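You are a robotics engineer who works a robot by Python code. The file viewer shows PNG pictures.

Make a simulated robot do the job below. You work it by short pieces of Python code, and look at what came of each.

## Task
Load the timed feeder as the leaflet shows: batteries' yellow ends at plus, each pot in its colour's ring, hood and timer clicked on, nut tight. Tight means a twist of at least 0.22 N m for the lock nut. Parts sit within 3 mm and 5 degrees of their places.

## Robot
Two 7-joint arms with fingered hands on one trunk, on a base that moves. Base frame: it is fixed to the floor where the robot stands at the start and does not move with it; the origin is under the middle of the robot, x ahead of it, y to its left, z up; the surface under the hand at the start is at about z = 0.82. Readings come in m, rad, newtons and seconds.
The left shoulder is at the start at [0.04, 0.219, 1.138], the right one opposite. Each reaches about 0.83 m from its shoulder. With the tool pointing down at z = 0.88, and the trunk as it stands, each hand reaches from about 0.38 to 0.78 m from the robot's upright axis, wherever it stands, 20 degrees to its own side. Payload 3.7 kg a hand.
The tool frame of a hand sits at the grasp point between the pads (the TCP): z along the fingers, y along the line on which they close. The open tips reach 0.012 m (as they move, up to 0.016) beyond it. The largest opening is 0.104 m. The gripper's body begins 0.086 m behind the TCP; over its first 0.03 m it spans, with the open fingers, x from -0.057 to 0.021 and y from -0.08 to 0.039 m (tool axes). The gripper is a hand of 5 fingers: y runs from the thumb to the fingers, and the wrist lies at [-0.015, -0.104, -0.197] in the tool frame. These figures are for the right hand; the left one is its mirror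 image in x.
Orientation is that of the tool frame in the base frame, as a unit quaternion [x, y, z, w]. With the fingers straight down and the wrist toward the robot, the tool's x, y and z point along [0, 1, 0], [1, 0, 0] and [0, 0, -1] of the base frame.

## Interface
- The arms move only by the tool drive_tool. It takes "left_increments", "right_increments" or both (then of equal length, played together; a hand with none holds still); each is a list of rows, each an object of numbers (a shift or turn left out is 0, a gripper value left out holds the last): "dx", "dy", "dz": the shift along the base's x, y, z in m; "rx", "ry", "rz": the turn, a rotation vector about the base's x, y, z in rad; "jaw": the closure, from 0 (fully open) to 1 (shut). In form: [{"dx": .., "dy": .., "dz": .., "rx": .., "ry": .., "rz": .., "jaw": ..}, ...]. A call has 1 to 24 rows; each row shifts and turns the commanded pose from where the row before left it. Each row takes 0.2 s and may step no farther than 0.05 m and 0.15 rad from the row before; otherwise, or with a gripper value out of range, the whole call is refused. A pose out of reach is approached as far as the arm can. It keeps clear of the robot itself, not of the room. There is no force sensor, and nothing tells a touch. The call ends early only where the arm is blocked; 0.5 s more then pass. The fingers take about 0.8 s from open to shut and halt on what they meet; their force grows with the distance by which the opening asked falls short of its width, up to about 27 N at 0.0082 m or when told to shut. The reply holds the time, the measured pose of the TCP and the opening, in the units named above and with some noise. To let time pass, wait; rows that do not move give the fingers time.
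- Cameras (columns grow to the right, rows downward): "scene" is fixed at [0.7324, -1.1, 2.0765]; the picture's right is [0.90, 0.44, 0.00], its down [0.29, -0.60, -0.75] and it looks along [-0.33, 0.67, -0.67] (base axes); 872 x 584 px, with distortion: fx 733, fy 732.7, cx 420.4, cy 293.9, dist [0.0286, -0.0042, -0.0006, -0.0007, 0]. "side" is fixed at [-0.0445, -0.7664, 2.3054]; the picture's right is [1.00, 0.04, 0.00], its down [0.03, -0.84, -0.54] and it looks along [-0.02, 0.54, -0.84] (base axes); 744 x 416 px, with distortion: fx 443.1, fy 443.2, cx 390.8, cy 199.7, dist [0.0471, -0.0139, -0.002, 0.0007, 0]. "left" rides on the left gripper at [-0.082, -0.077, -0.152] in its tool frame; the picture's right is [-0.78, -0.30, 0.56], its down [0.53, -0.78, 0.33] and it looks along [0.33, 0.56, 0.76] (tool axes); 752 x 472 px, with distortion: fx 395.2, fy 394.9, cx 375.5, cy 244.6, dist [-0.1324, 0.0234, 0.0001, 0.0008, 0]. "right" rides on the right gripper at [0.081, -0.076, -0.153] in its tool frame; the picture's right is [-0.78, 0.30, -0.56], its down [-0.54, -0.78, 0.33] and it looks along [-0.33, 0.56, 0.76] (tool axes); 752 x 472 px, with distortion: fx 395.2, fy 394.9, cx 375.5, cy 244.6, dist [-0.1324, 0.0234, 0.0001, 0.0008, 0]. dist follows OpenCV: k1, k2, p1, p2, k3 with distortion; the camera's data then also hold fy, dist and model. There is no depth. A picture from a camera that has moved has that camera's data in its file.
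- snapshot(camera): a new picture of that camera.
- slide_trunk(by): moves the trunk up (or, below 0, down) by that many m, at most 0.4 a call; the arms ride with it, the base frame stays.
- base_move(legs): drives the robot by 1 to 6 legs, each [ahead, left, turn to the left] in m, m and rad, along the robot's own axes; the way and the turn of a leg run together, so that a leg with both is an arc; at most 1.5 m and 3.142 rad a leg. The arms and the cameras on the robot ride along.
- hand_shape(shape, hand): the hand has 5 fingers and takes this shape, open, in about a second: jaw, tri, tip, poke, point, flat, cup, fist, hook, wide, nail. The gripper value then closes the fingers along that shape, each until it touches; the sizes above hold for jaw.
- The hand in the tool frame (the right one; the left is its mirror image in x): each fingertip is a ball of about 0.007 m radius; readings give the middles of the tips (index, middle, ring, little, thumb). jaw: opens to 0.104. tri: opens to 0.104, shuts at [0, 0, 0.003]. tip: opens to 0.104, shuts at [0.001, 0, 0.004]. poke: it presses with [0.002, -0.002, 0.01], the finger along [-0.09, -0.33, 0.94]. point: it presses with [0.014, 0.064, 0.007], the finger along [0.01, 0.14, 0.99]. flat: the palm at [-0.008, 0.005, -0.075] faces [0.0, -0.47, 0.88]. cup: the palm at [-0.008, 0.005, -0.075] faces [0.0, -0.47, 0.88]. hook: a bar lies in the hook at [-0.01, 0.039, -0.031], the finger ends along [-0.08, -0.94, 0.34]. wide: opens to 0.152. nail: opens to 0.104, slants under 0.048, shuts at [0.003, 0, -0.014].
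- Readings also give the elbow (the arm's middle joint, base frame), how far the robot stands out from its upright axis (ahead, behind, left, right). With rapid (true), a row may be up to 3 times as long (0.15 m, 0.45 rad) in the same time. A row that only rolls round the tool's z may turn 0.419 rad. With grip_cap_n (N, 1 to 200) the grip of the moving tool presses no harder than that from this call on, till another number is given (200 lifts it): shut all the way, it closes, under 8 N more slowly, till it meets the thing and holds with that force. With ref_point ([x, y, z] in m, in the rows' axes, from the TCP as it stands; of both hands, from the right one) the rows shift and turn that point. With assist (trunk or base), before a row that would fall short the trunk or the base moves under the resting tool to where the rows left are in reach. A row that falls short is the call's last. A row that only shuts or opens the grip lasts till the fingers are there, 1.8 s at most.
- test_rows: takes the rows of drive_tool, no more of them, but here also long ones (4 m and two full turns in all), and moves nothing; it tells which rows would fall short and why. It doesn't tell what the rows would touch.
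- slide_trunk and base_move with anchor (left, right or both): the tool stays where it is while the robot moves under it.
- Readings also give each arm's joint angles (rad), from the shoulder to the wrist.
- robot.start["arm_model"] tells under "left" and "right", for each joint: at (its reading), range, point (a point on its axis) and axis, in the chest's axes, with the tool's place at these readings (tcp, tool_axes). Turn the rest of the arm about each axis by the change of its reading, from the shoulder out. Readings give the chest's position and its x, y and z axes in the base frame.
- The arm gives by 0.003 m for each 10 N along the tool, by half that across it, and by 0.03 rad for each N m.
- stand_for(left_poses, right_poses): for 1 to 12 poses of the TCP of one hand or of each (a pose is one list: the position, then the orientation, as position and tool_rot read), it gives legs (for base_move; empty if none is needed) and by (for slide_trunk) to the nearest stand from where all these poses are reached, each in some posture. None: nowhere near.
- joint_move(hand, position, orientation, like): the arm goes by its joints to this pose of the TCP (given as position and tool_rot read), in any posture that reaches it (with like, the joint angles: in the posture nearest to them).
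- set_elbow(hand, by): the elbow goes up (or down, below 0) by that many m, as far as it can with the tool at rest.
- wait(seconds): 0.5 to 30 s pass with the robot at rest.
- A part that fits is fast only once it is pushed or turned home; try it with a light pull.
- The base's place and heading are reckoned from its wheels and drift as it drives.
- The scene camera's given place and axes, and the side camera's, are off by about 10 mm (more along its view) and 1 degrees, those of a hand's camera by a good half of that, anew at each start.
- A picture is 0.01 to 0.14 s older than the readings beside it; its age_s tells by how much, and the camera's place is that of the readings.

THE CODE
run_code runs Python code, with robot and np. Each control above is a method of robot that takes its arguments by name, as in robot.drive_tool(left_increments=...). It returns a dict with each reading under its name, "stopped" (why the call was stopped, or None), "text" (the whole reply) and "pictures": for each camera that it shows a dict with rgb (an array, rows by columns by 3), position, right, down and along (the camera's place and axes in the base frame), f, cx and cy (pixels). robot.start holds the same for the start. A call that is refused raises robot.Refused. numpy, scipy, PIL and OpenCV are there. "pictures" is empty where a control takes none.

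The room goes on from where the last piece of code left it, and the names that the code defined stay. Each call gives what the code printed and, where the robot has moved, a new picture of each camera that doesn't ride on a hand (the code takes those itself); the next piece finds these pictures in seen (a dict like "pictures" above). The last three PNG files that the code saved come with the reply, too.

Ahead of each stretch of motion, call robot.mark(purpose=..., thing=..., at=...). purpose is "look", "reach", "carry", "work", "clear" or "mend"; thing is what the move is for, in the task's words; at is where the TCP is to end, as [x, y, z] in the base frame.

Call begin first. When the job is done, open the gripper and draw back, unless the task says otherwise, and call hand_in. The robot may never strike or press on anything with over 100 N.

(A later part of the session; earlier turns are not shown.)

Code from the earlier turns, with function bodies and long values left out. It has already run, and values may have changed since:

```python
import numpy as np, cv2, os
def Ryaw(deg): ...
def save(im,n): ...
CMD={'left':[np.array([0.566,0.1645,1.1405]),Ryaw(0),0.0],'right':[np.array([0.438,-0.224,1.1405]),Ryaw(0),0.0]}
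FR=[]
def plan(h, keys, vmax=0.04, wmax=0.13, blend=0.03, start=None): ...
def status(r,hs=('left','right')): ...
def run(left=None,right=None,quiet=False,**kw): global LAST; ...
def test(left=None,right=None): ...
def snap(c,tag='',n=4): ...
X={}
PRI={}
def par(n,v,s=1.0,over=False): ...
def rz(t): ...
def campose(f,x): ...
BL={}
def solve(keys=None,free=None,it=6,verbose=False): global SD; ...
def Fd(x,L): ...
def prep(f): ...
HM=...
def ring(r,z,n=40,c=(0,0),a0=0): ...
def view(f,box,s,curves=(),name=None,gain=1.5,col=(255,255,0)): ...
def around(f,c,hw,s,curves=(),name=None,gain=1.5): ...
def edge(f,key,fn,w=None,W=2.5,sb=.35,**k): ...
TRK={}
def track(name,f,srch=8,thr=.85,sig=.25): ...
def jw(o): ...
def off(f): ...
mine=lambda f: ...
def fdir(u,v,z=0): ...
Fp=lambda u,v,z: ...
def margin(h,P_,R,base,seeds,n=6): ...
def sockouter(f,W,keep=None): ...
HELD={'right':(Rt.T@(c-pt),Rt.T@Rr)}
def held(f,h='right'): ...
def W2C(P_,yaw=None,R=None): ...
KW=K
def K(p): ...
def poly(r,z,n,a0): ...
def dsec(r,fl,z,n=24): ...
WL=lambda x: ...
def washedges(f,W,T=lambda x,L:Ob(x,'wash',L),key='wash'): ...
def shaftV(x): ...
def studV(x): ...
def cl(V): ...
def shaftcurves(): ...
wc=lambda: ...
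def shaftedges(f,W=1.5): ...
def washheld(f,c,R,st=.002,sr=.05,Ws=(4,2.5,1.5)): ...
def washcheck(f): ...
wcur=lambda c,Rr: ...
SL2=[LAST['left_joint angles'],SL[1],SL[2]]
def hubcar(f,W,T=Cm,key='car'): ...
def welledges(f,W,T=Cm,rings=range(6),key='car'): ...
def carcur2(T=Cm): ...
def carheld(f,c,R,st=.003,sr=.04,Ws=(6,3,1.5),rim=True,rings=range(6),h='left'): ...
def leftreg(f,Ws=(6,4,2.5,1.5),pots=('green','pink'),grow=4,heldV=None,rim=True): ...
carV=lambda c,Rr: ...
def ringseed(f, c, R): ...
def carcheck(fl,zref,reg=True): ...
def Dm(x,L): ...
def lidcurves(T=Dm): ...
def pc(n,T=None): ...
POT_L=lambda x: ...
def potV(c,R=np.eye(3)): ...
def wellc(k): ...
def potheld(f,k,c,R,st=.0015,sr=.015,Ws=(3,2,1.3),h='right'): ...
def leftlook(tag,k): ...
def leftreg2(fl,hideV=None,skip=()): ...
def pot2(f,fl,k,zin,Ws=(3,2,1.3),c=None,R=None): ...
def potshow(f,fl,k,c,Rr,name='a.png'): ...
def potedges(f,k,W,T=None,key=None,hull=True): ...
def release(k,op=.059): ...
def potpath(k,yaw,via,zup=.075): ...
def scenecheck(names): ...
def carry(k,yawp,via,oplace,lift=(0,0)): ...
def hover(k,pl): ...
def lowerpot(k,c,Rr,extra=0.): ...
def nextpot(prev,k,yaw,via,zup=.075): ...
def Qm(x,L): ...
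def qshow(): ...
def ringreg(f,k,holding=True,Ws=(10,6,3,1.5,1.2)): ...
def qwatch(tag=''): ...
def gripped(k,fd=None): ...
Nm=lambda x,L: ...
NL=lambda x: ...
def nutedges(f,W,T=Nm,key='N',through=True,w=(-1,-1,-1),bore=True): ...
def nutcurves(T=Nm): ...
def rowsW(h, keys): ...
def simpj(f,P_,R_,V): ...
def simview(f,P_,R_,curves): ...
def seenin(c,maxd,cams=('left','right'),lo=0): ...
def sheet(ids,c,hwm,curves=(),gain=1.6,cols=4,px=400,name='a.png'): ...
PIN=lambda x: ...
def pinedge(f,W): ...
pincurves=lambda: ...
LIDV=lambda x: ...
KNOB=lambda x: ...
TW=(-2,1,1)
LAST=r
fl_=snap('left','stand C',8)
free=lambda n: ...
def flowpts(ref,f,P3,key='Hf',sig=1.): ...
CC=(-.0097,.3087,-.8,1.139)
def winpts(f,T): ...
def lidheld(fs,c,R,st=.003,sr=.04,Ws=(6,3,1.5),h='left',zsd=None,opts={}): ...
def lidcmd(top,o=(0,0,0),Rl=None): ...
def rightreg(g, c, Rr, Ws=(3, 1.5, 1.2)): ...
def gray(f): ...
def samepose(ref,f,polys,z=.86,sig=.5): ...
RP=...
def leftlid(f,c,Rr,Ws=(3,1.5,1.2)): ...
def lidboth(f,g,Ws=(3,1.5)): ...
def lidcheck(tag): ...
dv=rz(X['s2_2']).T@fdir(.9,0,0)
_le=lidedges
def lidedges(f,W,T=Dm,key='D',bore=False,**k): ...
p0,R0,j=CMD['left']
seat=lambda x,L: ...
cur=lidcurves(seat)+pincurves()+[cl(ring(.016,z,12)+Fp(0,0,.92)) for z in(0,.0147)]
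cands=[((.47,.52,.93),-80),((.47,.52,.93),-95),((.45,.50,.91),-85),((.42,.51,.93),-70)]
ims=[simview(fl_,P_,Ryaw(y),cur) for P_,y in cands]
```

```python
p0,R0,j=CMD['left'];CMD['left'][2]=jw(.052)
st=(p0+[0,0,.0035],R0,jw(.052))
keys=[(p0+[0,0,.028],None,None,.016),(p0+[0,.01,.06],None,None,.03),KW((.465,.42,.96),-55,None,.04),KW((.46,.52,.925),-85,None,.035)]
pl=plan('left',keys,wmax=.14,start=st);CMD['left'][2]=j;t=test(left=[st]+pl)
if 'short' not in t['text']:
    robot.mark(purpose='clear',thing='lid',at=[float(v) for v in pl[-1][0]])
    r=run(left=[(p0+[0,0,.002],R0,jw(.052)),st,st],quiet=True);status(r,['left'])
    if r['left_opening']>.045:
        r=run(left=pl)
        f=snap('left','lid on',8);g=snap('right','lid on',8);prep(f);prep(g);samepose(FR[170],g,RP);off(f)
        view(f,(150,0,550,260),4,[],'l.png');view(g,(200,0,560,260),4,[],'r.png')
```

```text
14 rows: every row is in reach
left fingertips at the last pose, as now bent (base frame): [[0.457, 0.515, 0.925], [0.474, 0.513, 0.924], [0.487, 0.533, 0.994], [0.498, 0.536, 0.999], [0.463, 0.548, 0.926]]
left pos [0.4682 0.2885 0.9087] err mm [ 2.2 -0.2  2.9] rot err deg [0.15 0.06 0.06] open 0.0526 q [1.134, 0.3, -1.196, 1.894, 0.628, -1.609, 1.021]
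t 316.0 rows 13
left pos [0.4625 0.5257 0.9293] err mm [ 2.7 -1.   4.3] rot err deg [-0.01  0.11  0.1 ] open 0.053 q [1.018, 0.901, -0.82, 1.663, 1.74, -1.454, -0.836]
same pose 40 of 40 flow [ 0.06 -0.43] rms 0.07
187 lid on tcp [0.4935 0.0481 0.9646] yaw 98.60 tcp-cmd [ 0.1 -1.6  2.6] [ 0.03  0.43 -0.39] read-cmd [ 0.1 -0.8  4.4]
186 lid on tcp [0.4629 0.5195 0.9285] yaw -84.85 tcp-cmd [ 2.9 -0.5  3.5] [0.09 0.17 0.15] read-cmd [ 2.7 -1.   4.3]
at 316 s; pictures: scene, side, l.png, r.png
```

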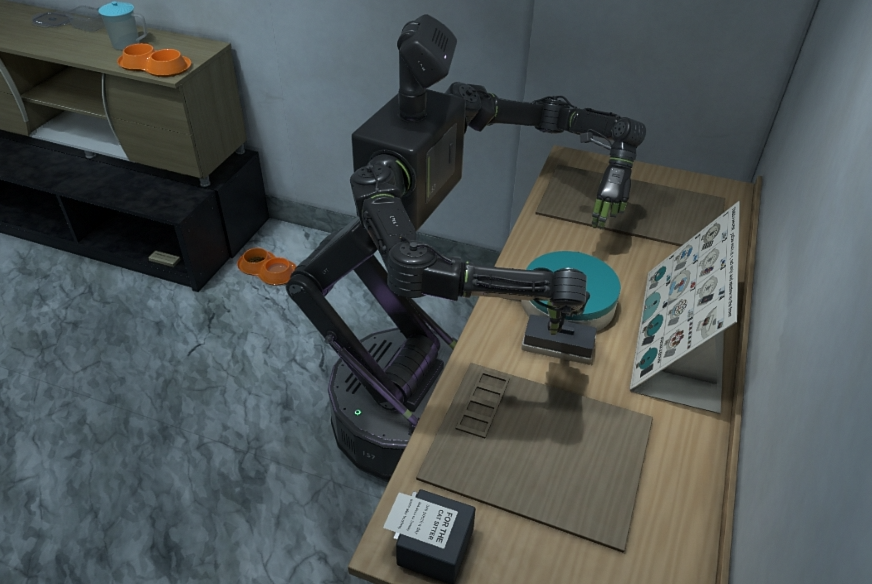

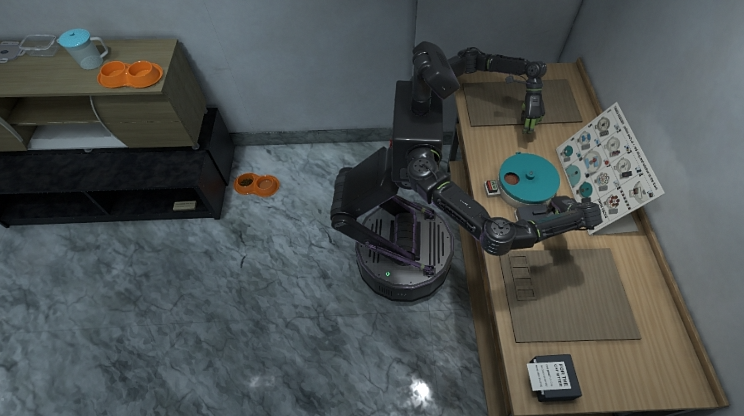

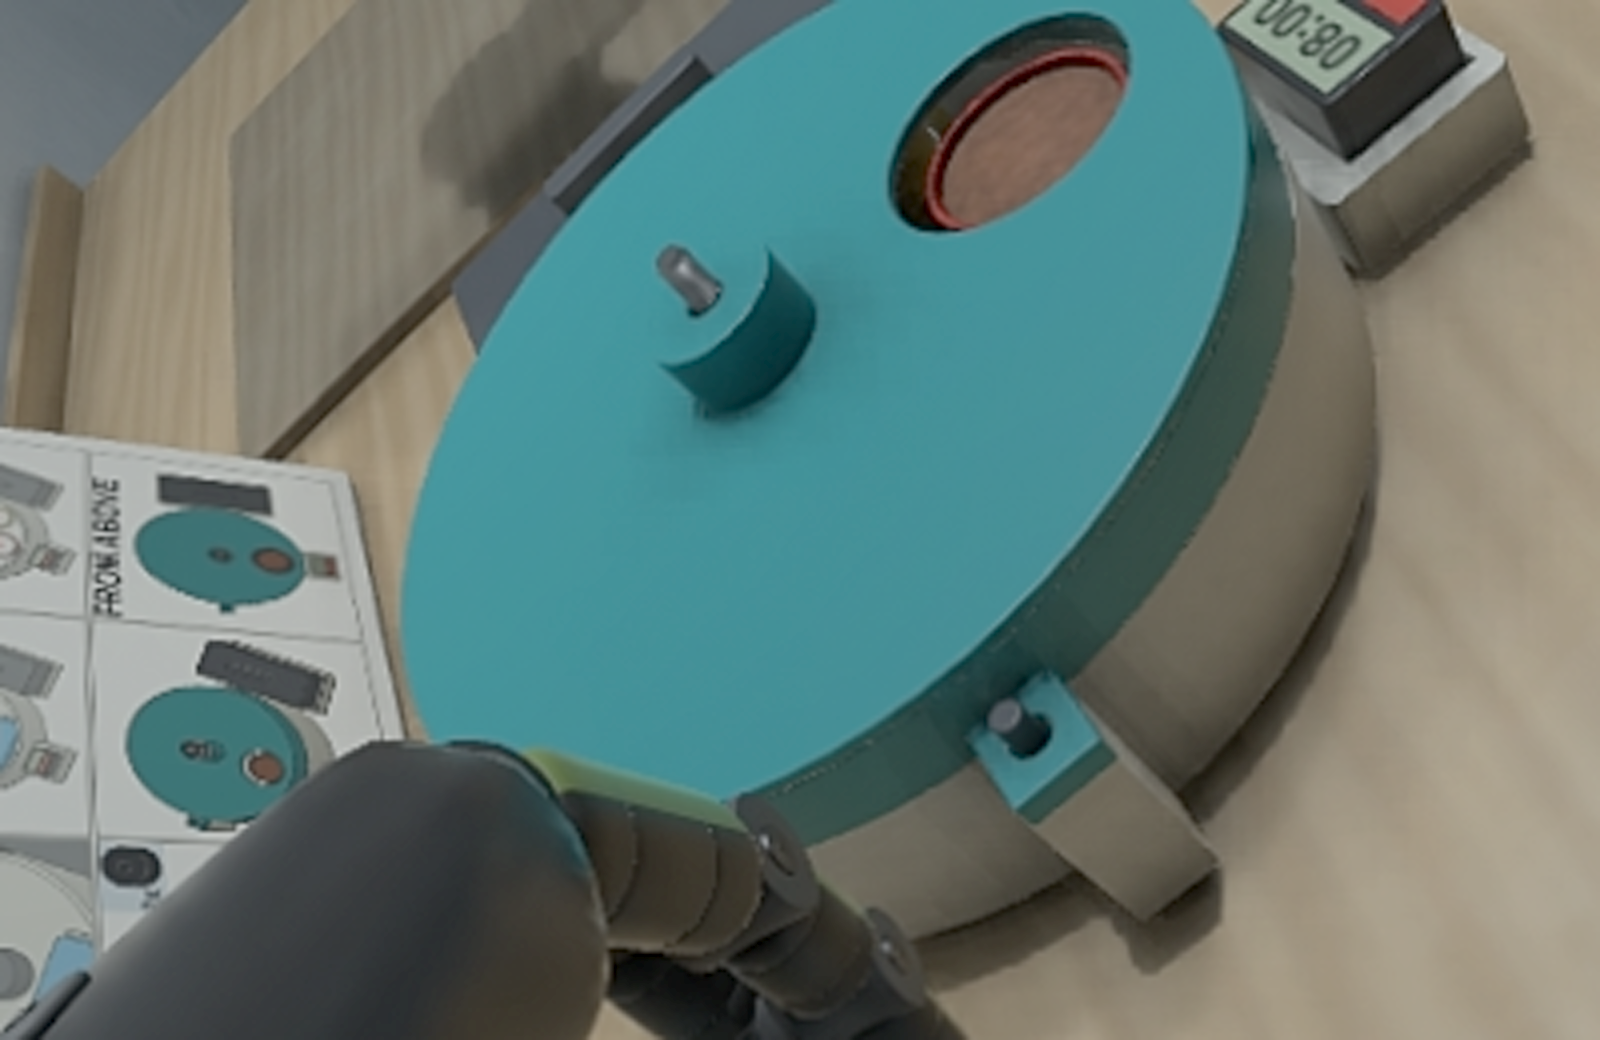

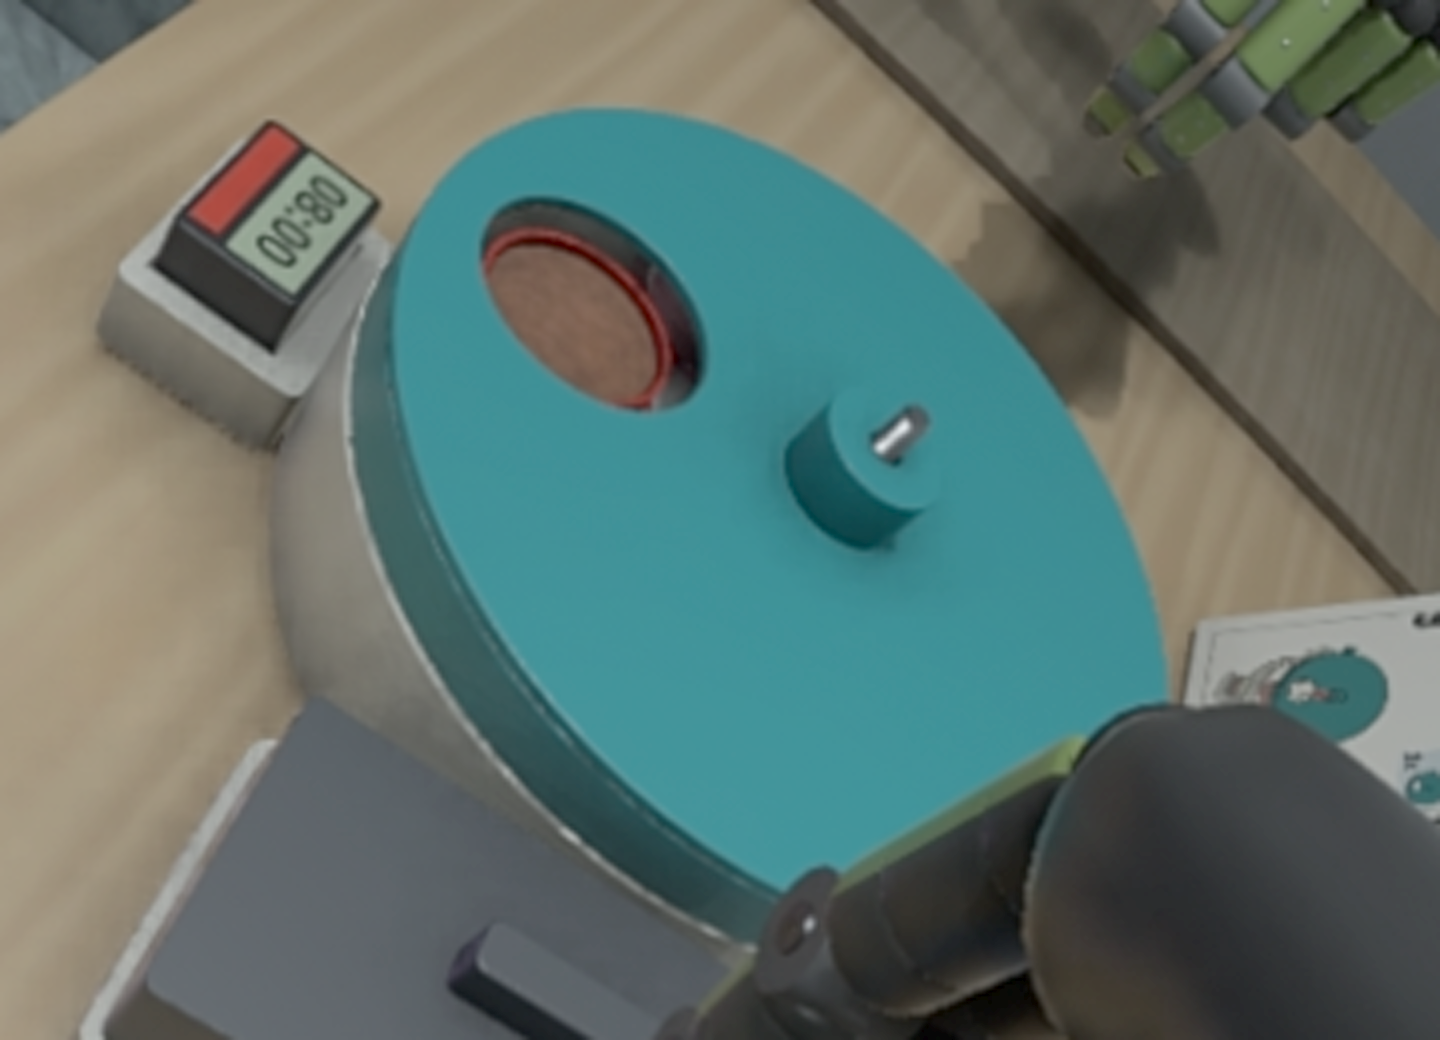

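```python
fL0,gR0=f,g
fr=lambda n:n.startswith(f"f{f['id']}_")
print(sum(track(k,f,8,.8) for k in TRK));solve(mine(f),fr,4)
for n,v,s in [('E_x',X['F_x'],.001),('E_y',X['F_y'],.001),('E_z',.8932,.002),('E_th',X['F_th']+np.pi,.01)]: par(n,v,s,True)
Em=lambda x,L:np.atleast_2d(L)@rz(x['E_th']).T+[x['E_x'],x['E_y'],x['E_z']]
par('S_x',0,.001,True);par('S_y',0,.001,True);par('S_z',.9231,.002,True);par('S_r',.0038,.001,True)
def STUD(x): return Fd(x,np.vstack([ring(x['S_r'],z,20,(x['S_x'],x['S_y'])) for z in(x['E_z']+x['D_hz'],x['S_z'])]))
def studedge(f,W):
    return edge(f,'stud',STUD,(2,-1,-1),W,hull=True,step=1.2,sig=.5,minG=6,keep=lambda P3,p:P3[:,2]>X['E_z']+X['D_hz']+.003)
def knobedges(f,W,key='E'):
    R_,C_=campose(f,X);a0=np.arctan2(C_[1]-X['E_y'],C_[0]-X['E_x'])-X['E_th'];a=a0+np.linspace(-1.3,1.3,20)
    arc=lambda x,z:Em(x,np.c_[x['D_hr']*np.cos(a),x['D_hr']*np.sin(a),np.full(len(a),z)])
    edge(f,key+'kt',lambda x:arc(x,x['D_hz']),(0,1,1),W,step=2,minG=4,sb=.3);edge(f,key+'kb',lambda x:arc(x,0),(0,-1,-1),W,step=2,minG=4,sb=.3)
def lidtop(f,W,key='E'):
    R_,C_=campose(f,X);a0=np.arctan2(C_[1]-X['E_y'],C_[0]-X['E_x'])-X['E_th'];d=np.hypot(C_[1]-X['E_y'],C_[0]-X['E_x'])
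    h=np.arccos(min(1,X['D_R']/d)) if d>X['D_R'] else 0;a=a0+np.linspace(h+.05,2*np.pi-h-.05,90)
    edge(f,key+'t',lambda x:Em(x,np.c_[x['D_R']*np.cos(a),x['D_R']*np.sin(a),0*a]),TW,W,step=5,sig=.4,minG=5)
    edge(f,key+'w',winpts(f,Em),(2,-1,-1),min(W,6),closed=True,step=3,minG=4,sb=.3,sig=.6)
for W in (4,2.5,1.5):
    sockouter(f,W)
    for q in(f,g): lidtop(q,W);knobedges(q,min(W,2.5));studedge(q,min(W,2.5))
    solve(mine(f)+mine(g),lambda n:fr(n) or n.startswith('E_') or n.startswith('S_') or n=='D_hz',4)
off(f);print({k:(round(X[k]*1e3,2),round(SD[k]*1e3,2)) for k in X if k[:2] in('E_','S_') and k in SD},X['D_hz'],np.degrees(X['E_th']-X['F_th']))
print({q[1]+str(q[2]):(len(BL[q][0](X)),round(float(np.sqrt(np.mean(BL[q][0](X)**2))),2)) for q in mine(f)+mine(g)})
sc_=[cl(STUD(X)[:20]),cl(STUD(X)[20:])]
a=around(f,Fp(0,0,.91),40,10,lidcurves(Em)+sc_,gain=1.2);b=around(g,Fp(0,0,.91),40,10,lidcurves(Em)+sc_,gain=1.2);save(np.hstack([a,b]),'a.png')
c,Rn_=held(g);NT=lambda c,R:(lambda x,L:np.atleast_2d(L)@R.T+c)
a=view(g,(320,280,420,380),8,[],gain=2.2);b=view(g,(320,280,420,380),8,nutcurves(NT(c,Rn_)),gain=2.2);save(np.hstack([a,b]),'b.png')
print(LAST['right_fingertips'])
```

```text
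22
186 lid on tcp [0.4627 0.5201 0.9275] yaw -84.73 tcp-cmd [2.7 0.1 2.5] [-0.11 -0.02  0.27] read-cmd [ 2.7 -1.   4.3]
{'E_x': (np.float64(465.68), np.float64(0.08)), 'E_y': (np.float64(281.9), np.float64(0.19)), 'E_z': (np.float64(893.06), np.float64(0.11)), 'E_th': (np.float64(3314.05), np.float64(3.26)), 'S_x': (np.float64(-0.15), np.float64(0.1)), 'S_y': (np.float64(0.15), np.float64(0.24)), 'S_z': (np.float64(922.68), np.float64(0.2)), 'S_r': (np.float64(3.72), np.float64(0.23))} 0.016933658488644112 180.1486357410462
{'L0186': (2, 0.06), 'L1186': (2, 0.03), 'L2186': (2, 0.02), 'L5186': (2, 0.08), 'L8186': (2, 0.05), 'L10186': (2, 0.06), 'L12186': (2, 0.19), 'L14186': (2, 0.02), 'L15186': (2, 0.05), 'L19186': (2, 0.08), 'L28186': (2, 0.02), 'L30186': (2, 0.06), 'L33186': (2, 0.14), 'L34186': (2, 0.08), 'L38186': (2, 0.14), 'L40186': (2, 0.1), 'L42186': (2, 0.07), 'L43186': (2, 0.06), 'L44186': (2, 0.22), 'L54186': (2, 0.04), 'L57186': (2, 0.02), 'L60186': (2, 0.02), 'socko186': (30, 0.21), 'Et186': (41, 0.18), 'Ew186': (36, 0.8), 'Ekt186': (21, 0.08), 'Ekb186': (19, 0.29), 'stud186': (26, 0.23), 'Hsame187': (80, 0.07), 'Et187': (53, 0.25), 'Ew187': (51, 0.65), 'Ekt187': (20, 0.16), 'Ekb187': (20, 0.08), 'stud187': (23, 0.24)}
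[[0.0092, 0.0119, 0.0041], [-0.0085, 0.0104, 0.0042], [-0.0254, -0.0035, -0.0649], [-0.0374, -0.0054, -0.0697], [0.0014, -0.0199, 0.0023]]
at 316 s; pictures: a.png, b.png
```

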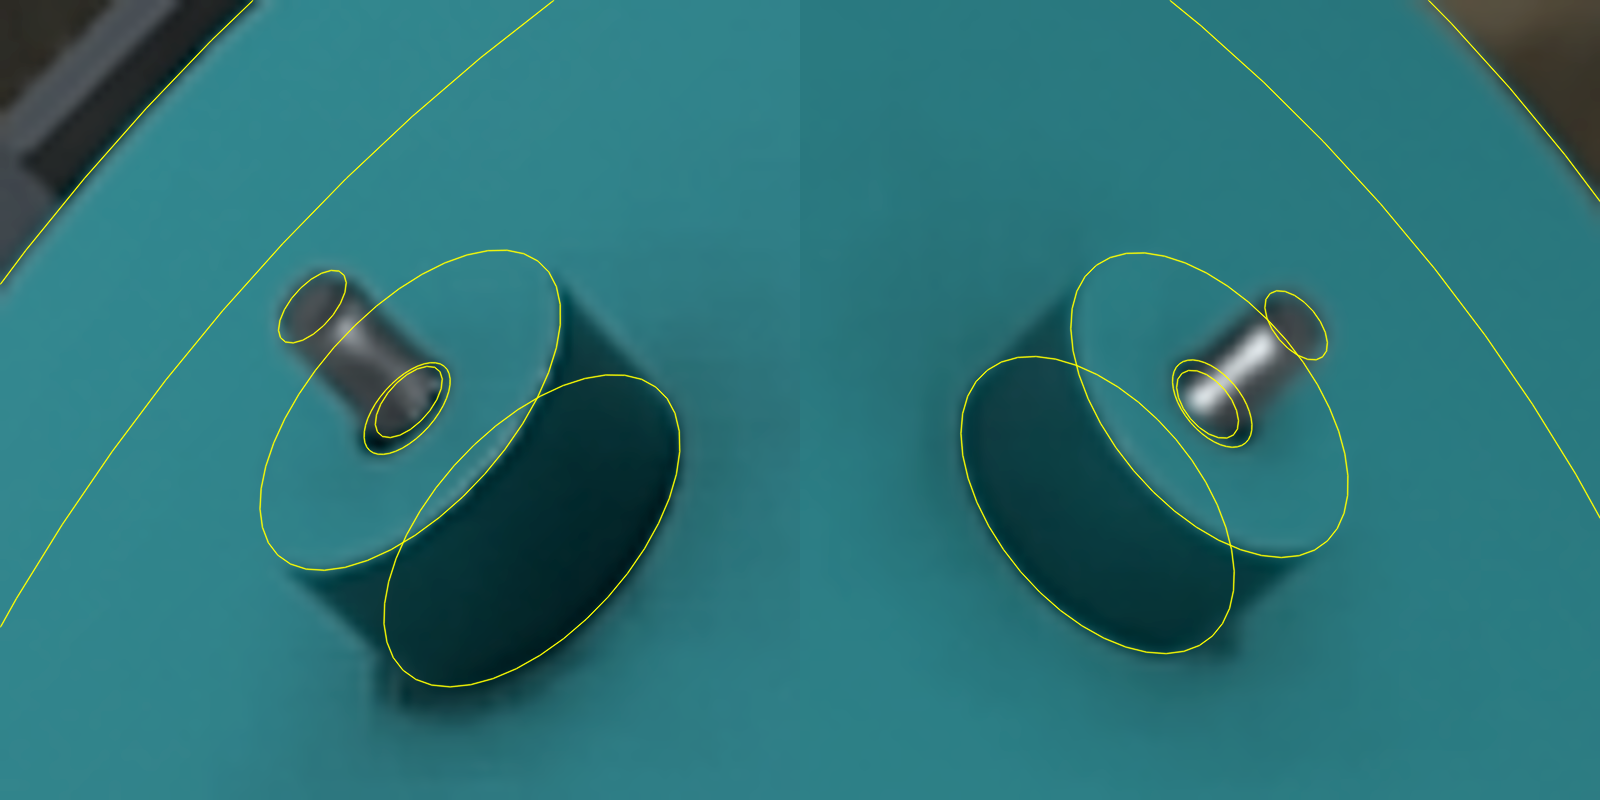

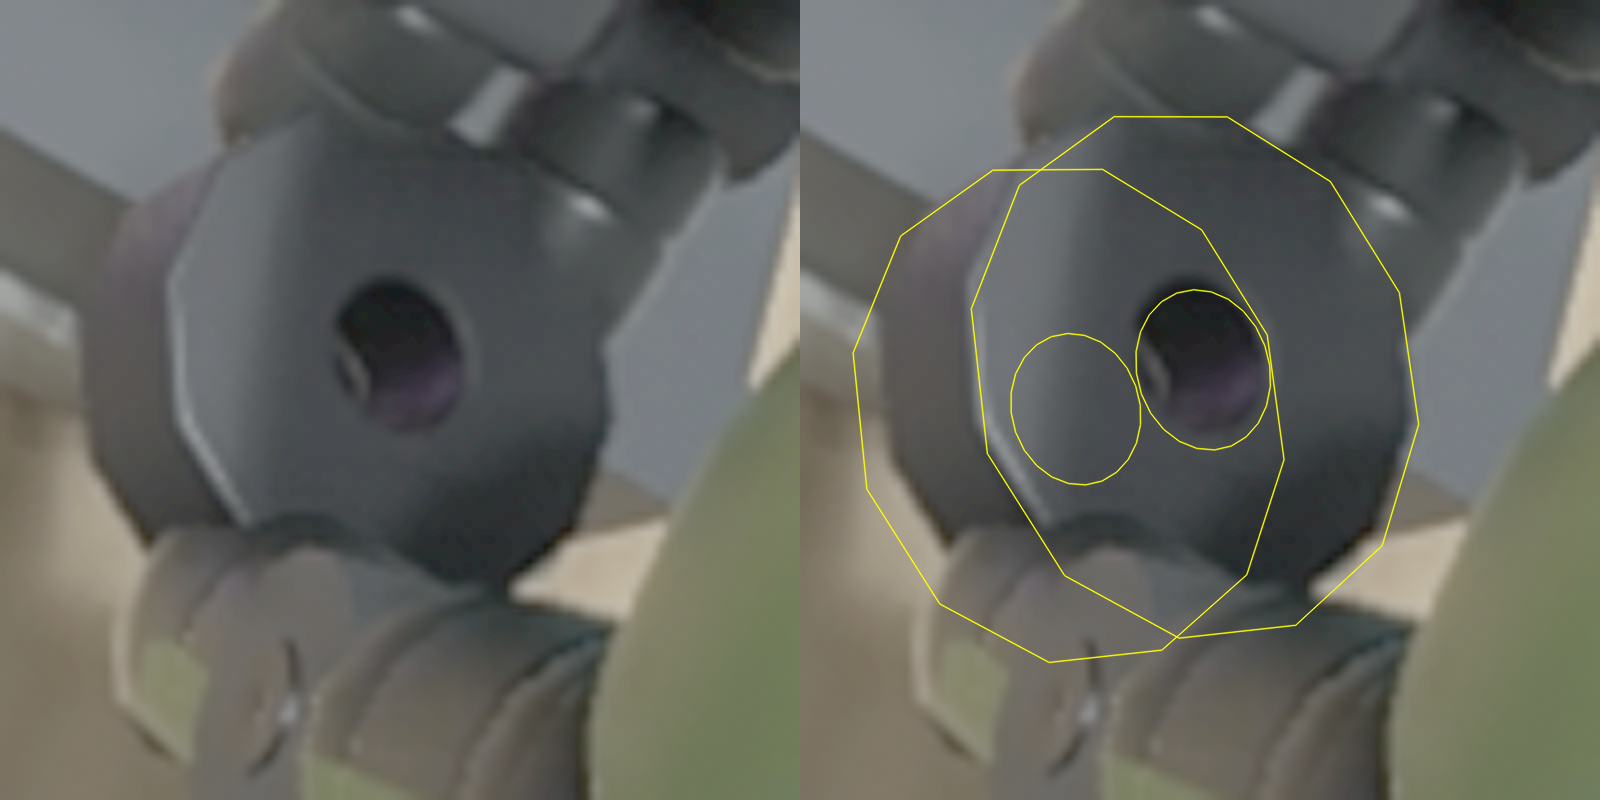

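```python
for i in (166,167,170,175,177,179,181,183,185,187):
    q=FR[i]['read'];print(i,q['t'],q['right_opening'],[q['right_fingertips'][k] for k in(0,1,4)],q['left_opening'])
ims=[view(FR[i],(310,270,430,390),4,[],gain=2.2) for i in(166,167,170,175,177,183,185,187)]
save(np.vstack([np.hstack(ims[:4]),np.hstack(ims[4:])]),'a.png')
```

```text
166 284.0 0.0234 [[0.0091, 0.0167, 0.0036], [-0.009, 0.0161, 0.0033], [0.0006, -0.0224, 0.0038]] 0.0504
167 288.2 0.0227 [[0.0083, 0.0165, 0.0041], [-0.009, 0.0161, 0.0033], [0.0006, -0.0224, 0.0038]] 0.0504
170 293.0 0.0227 [[0.0083, 0.0165, 0.0041], [-0.009, 0.0161, 0.0033], [0.0006, -0.0224, 0.0038]] 0.0504
175 301.8 0.023 [[0.0073, 0.0158, 0.003], [-0.009, 0.0161, 0.0033], [0.0006, -0.0221, 0.0024]] 0.0228
177 305.5 0.023 [[0.0073, 0.0158, 0.003], [-0.009, 0.0161, 0.0033], [0.0006, -0.0221, 0.0024]] 0.0221
179 307.1 0.023 [[0.0073, 0.0158, 0.003], [-0.009, 0.0161, 0.0033], [0.0006, -0.0221, 0.0024]] 0.0225
181 308.6 0.023 [[0.0073, 0.0158, 0.003], [-0.009, 0.0161, 0.0033], [0.0006, -0.0221, 0.0024]] 0.0225
183 309.9 0.0217 [[0.0087, 0.016, 0.0037], [-0.009, 0.0161, 0.0033], [0.0, -0.0225, 0.0023]] 0.0225
185 311.3 0.0169 [[0.0091, 0.0133, 0.004], [-0.0099, 0.012, 0.0042], [0.0014, -0.0171, 0.0016]] 0.0172
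187 316.0 0.0147 [[0.0092, 0.0119, 0.0041], [-0.0085, 0.0104, 0.0042], [0.0014, -0.0199, 0.0023]] 0.053
at 316 s; pictures: a.png
```

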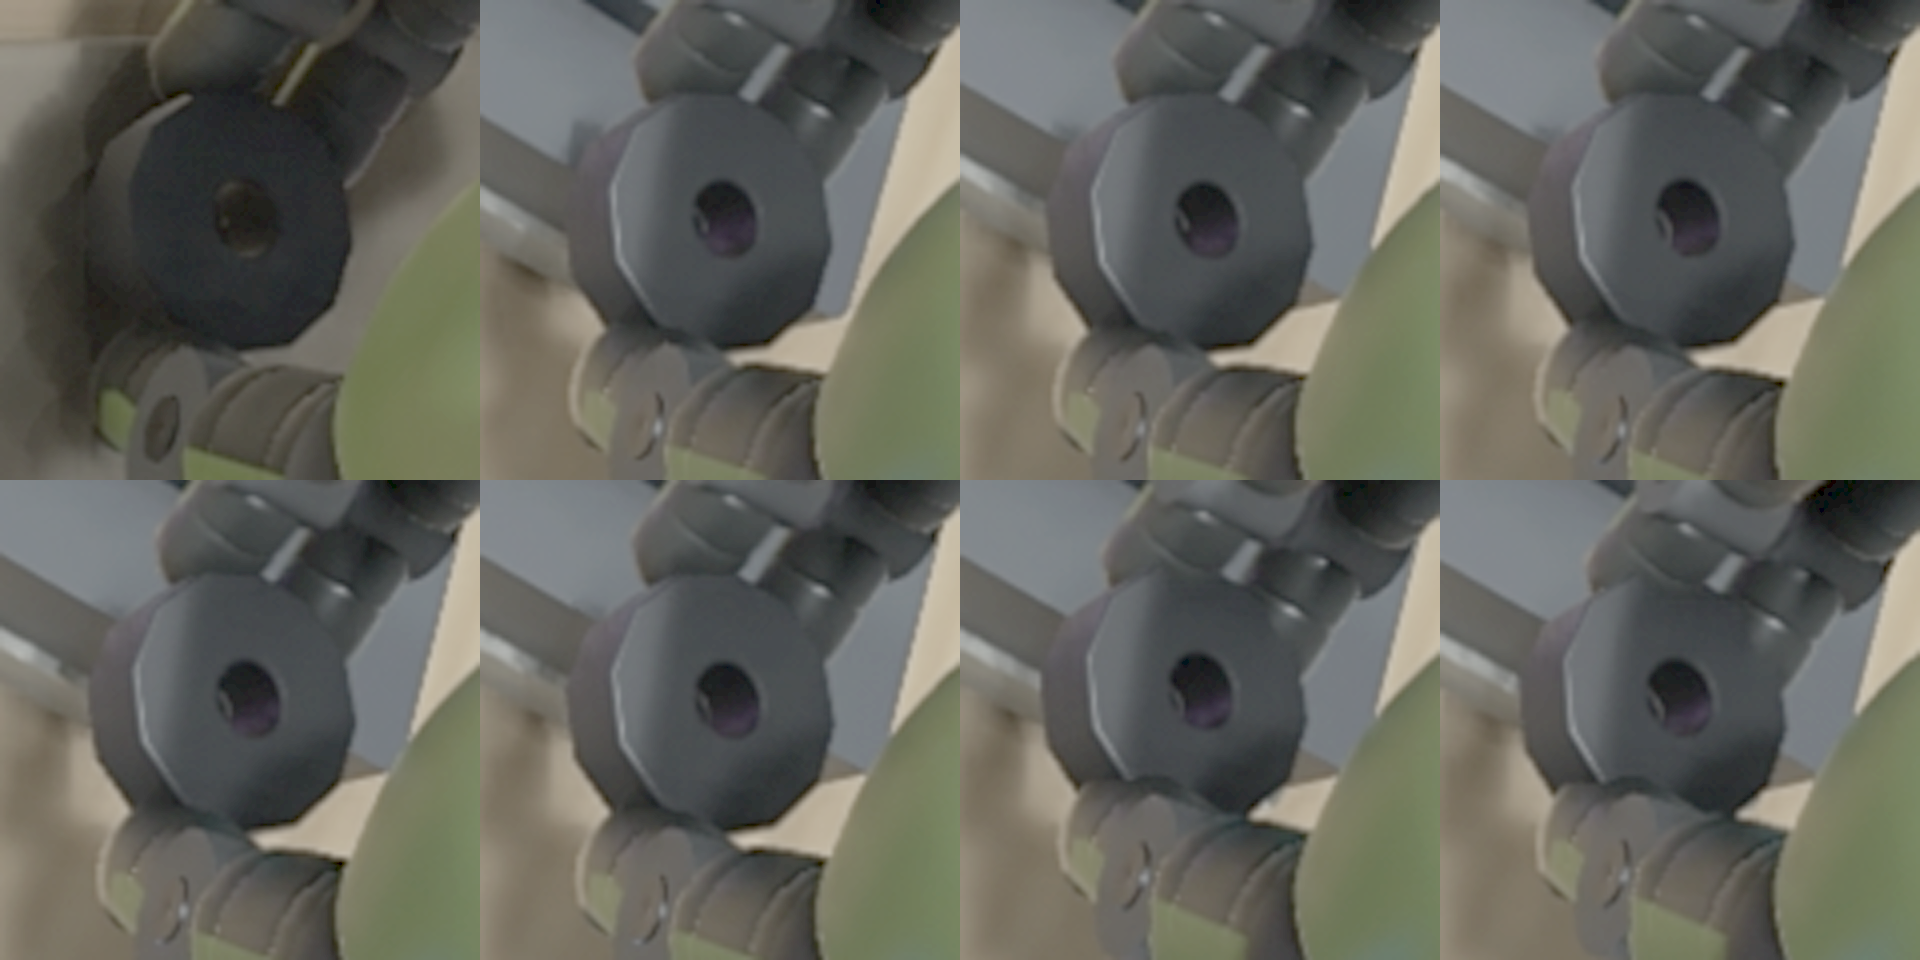

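```python
SC=Fp(X['S_x'],X['S_y'],0)
def nutcmd(zb,yaw,o=(0,0,0)):
    R_=Ryaw(yaw);return W2C(SC+[0,0,zb]-R_@HELD['right'][0]-np.array(o),yaw)
for ys in (list(range(100,211,10)),[115,130]+list(range(120,-101,-15))):
    keys=[nutcmd(.925,y) for y in ys]
    r=robot.test_rows(right_increments=rowsW('right',keys));print(ys,r['text'].split('\n')[0])
print(LAST["right joints allow a turn about the tool's z of"])
```

```text
[100, 110, 120, 130, 140, 150, 160, 170, 180, 190, 200, 210] every row is in reach
[115, 130, 120, 105, 90, 75, 60, 45, 30, 15, 0, -15, -30, -45, -60, -75, -90] every row is in reach
Traceback (most recent call last):
  File "code190", line 7, in <module>
    print(LAST["right joints allow a turn about the tool's z of"])
          ~~~~^^^^^^^^^^^^^^^^^^^^^^^^^^^^^^^^^^^^^^^^^^^^^^^^^^^
KeyError: "right joints allow a turn about the tool's z of"
at 316 s; pictures: scene, side
```

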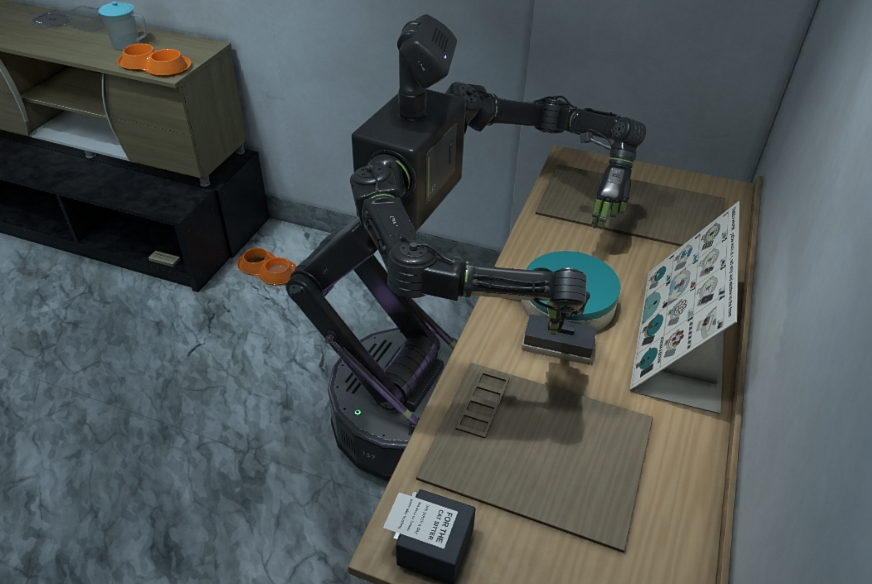

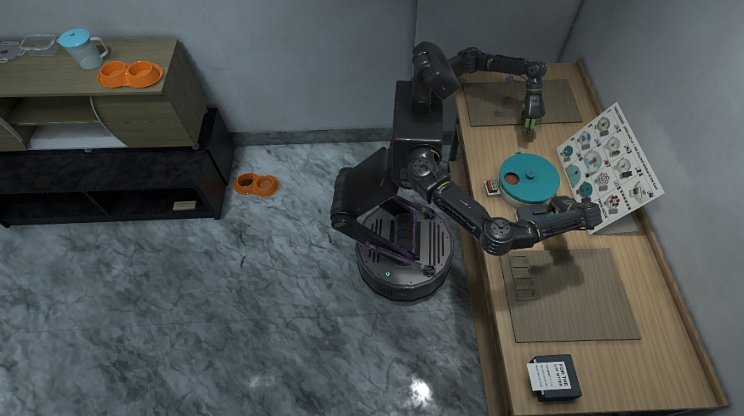

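```python
Y0=135
pn,Rn=nutcmd(.9285,Y0,(-.001,0,.002))
keys=[(pn+[.004,-.06,.02],Ryaw(Y0-7),None,.04),(pn+[0,0,.016],Rn,None,.028),(pn,Rn,None,.008)]
pl=plan('right',keys,wmax=.12);t=test(right=pl)
if 'short' not in t['text']:
    robot.mark(purpose='carry',thing='lock nut',at=[float(v) for v in pn-[0,0,.012]])
    r=run(right=pl,grip_cap_n=9);print([r['right_fingertips'][k] for k in(0,1,4)])
    g=snap('right','nut hover',8);f=snap('left','nut hover',8);prep(f);prep(g);off(g)
    c,Rn_=held(g)
    view(g,(0,0,752,472),2,lidcurves(Em)+nutcurves(NT(c,Rn_)),'r.png')
    a=around(g,c,50,8,[],gain=2);b=around(f,c,40,10,[],gain=1.6);save(np.hstack([a,b]),'a.png')
```

```text
11 rows: every row is in reach
right fingertips at the last pose, as now bent (base frame): [[0.45, 0.291, 0.939], [0.464, 0.302, 0.939], [0.486, 0.303, 1.008], [0.495, 0.31, 1.013], [0.478, 0.274, 0.94]]
t 319.1 rows 11
right pos [0.4633 0.2875 0.9428] err mm [-2.1 -1.9  2.7] rot err deg [-0.04  0.11 -0.4 ] open 0.0133 q [1.649, 0.307, -1.702, 1.178, 2.33, -1.473, -1.559]
[[0.0093, 0.0131, 0.0046], [-0.0085, 0.0104, 0.0042], [0.0017, -0.0205, 0.0032]]
188 nut hover tcp [0.4629 0.2809 0.9435] yaw 134.61 tcp-cmd [-2.  -1.7  3.4] [-0.06  0.13 -0.39] read-cmd [-2.1 -1.9  2.7]
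at 319 s; pictures: scene, side, r.png, a.png
```

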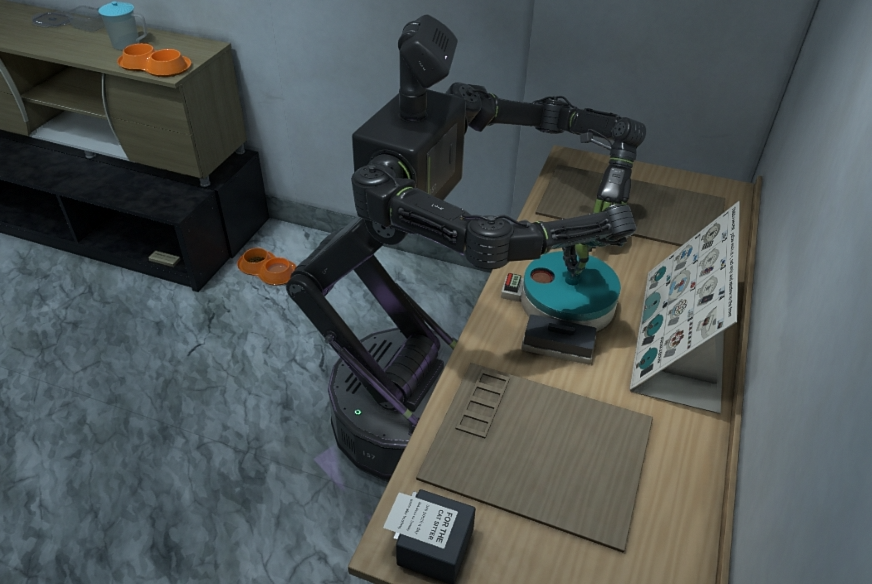

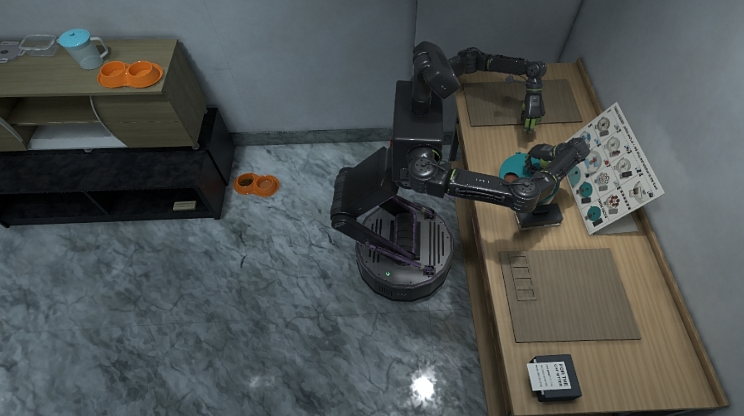

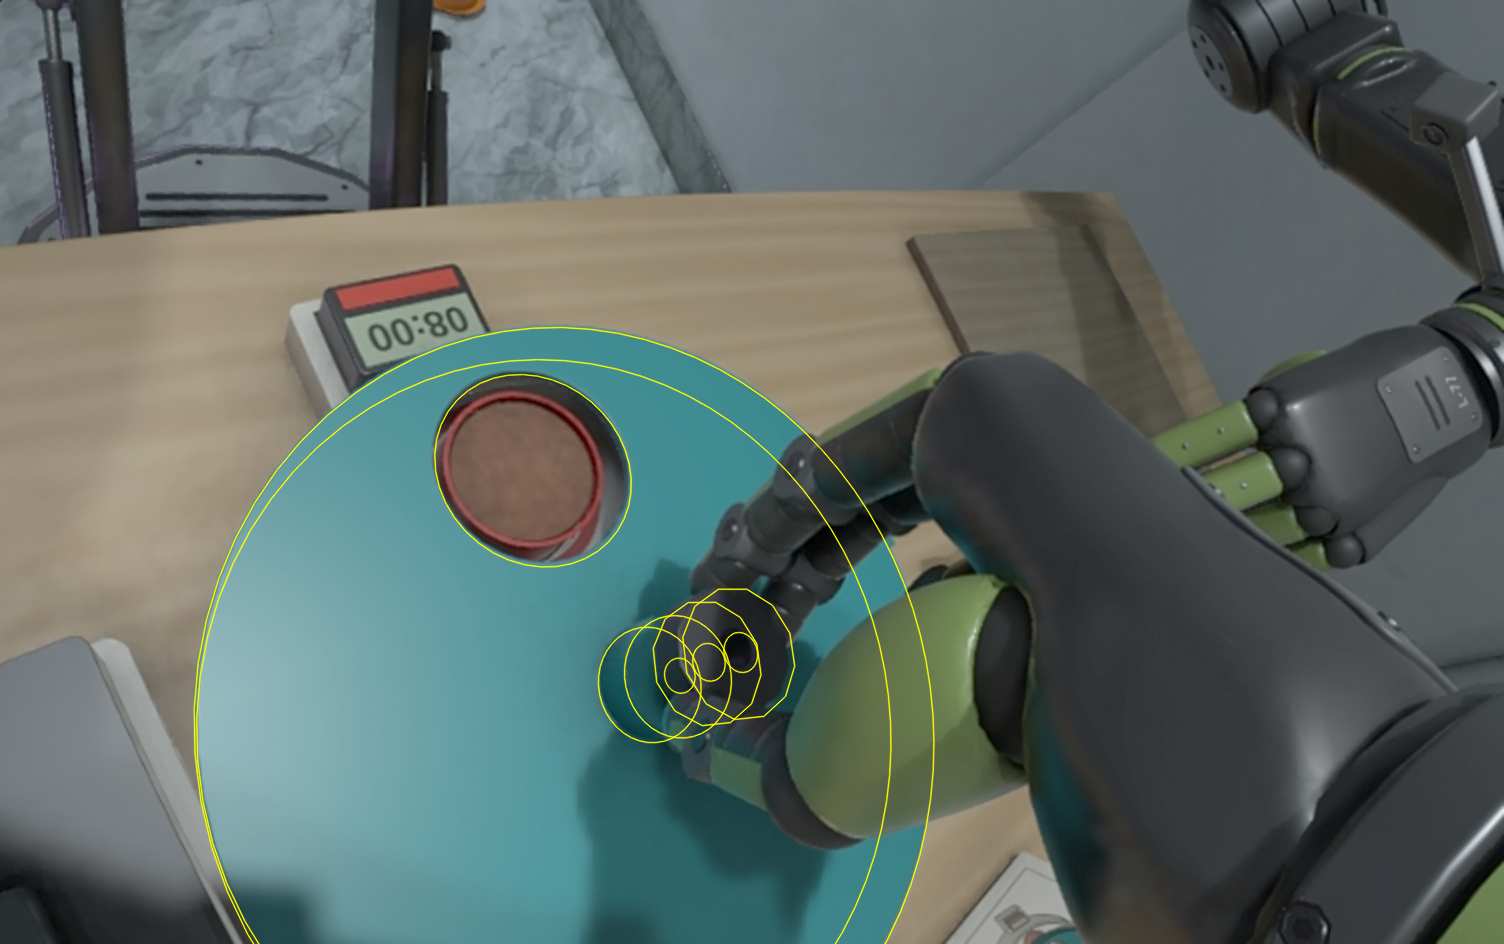

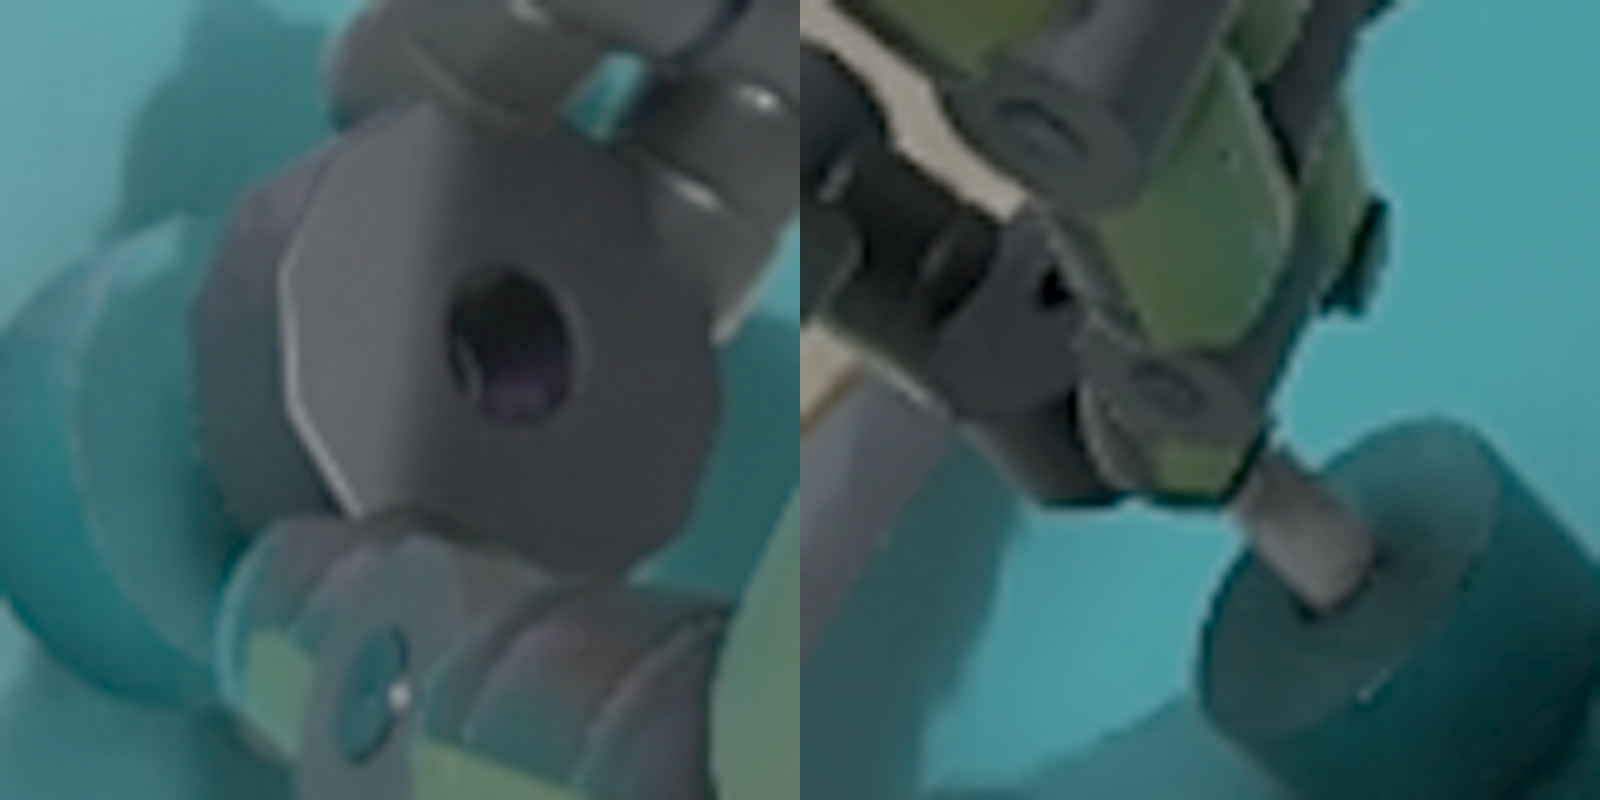

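```python
par('N_b',.003,.003,True)
def samel(f): samepose(fL0,f,[[(0,0),(230,0),(230,180),(0,260)],[(460,0),(560,0),(560,80),(480,80)],[(385,160),(460,160),(460,240),(385,240)]],z=.87)
def lidreg(g,Ws=(5,3,1.5)):
    for W in Ws: lidtop(g,W);solve([k for k in mine(g) if not str(k[1]).startswith('Hn')],lambda n:n.startswith(f"f{g['id']}_"),4)
    o=off(g);print({q[1]:(len(BL[q][0](X)),round(float(np.sqrt(np.mean(BL[q][0](X)**2))),2)) for q in mine(g)});return o
samel(f);lidreg(g)
ims=[view(FR[174],(490,10,560,80),10,[],gain=1.3),view(FR[171],(295,125,365,195),10,[],gain=1.3)]
save(np.hstack(ims),'b.png')
c,Rn_=held(g)
a=view(g,(320,280,420,380),8,nutcurves(NT(c,Rn_)),gain=2);b=around(f,c,40,10,nutcurves(NT(c,Rn_))+sc_,gain=1.6);save(np.hstack([a,b]),'a.png')
print(c-SC)
print(HM['right'])
```

```text
same pose 40 of 40 flow [-0.25 -1.  ] rms 0.11
189 nut hover tcp [0.4637 0.5213 0.9275] yaw -84.84 tcp-cmd [3.7 1.3 2.5] [-0.09  0.11  0.16] read-cmd [3.2 1.  3. ]
188 nut hover tcp [0.4645 0.2808 0.9426] yaw 134.61 tcp-cmd [-0.5 -1.9  2.5] [-0.2   0.03 -0.39] read-cmd [-2.1 -1.9  2.7]
{'Ew': (100, 0.43)}
[ 0.0005 -0.0019  0.929 ]
[(752, 472), (752, 340), (720, 335), (600, 225), (520, 170), (470, 170), (400, 200), (372, 220), (372, 275), (400, 330), (380, 385), (300, 410), (300, 472)]
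at 319 s; pictures: b.png, a.png
```

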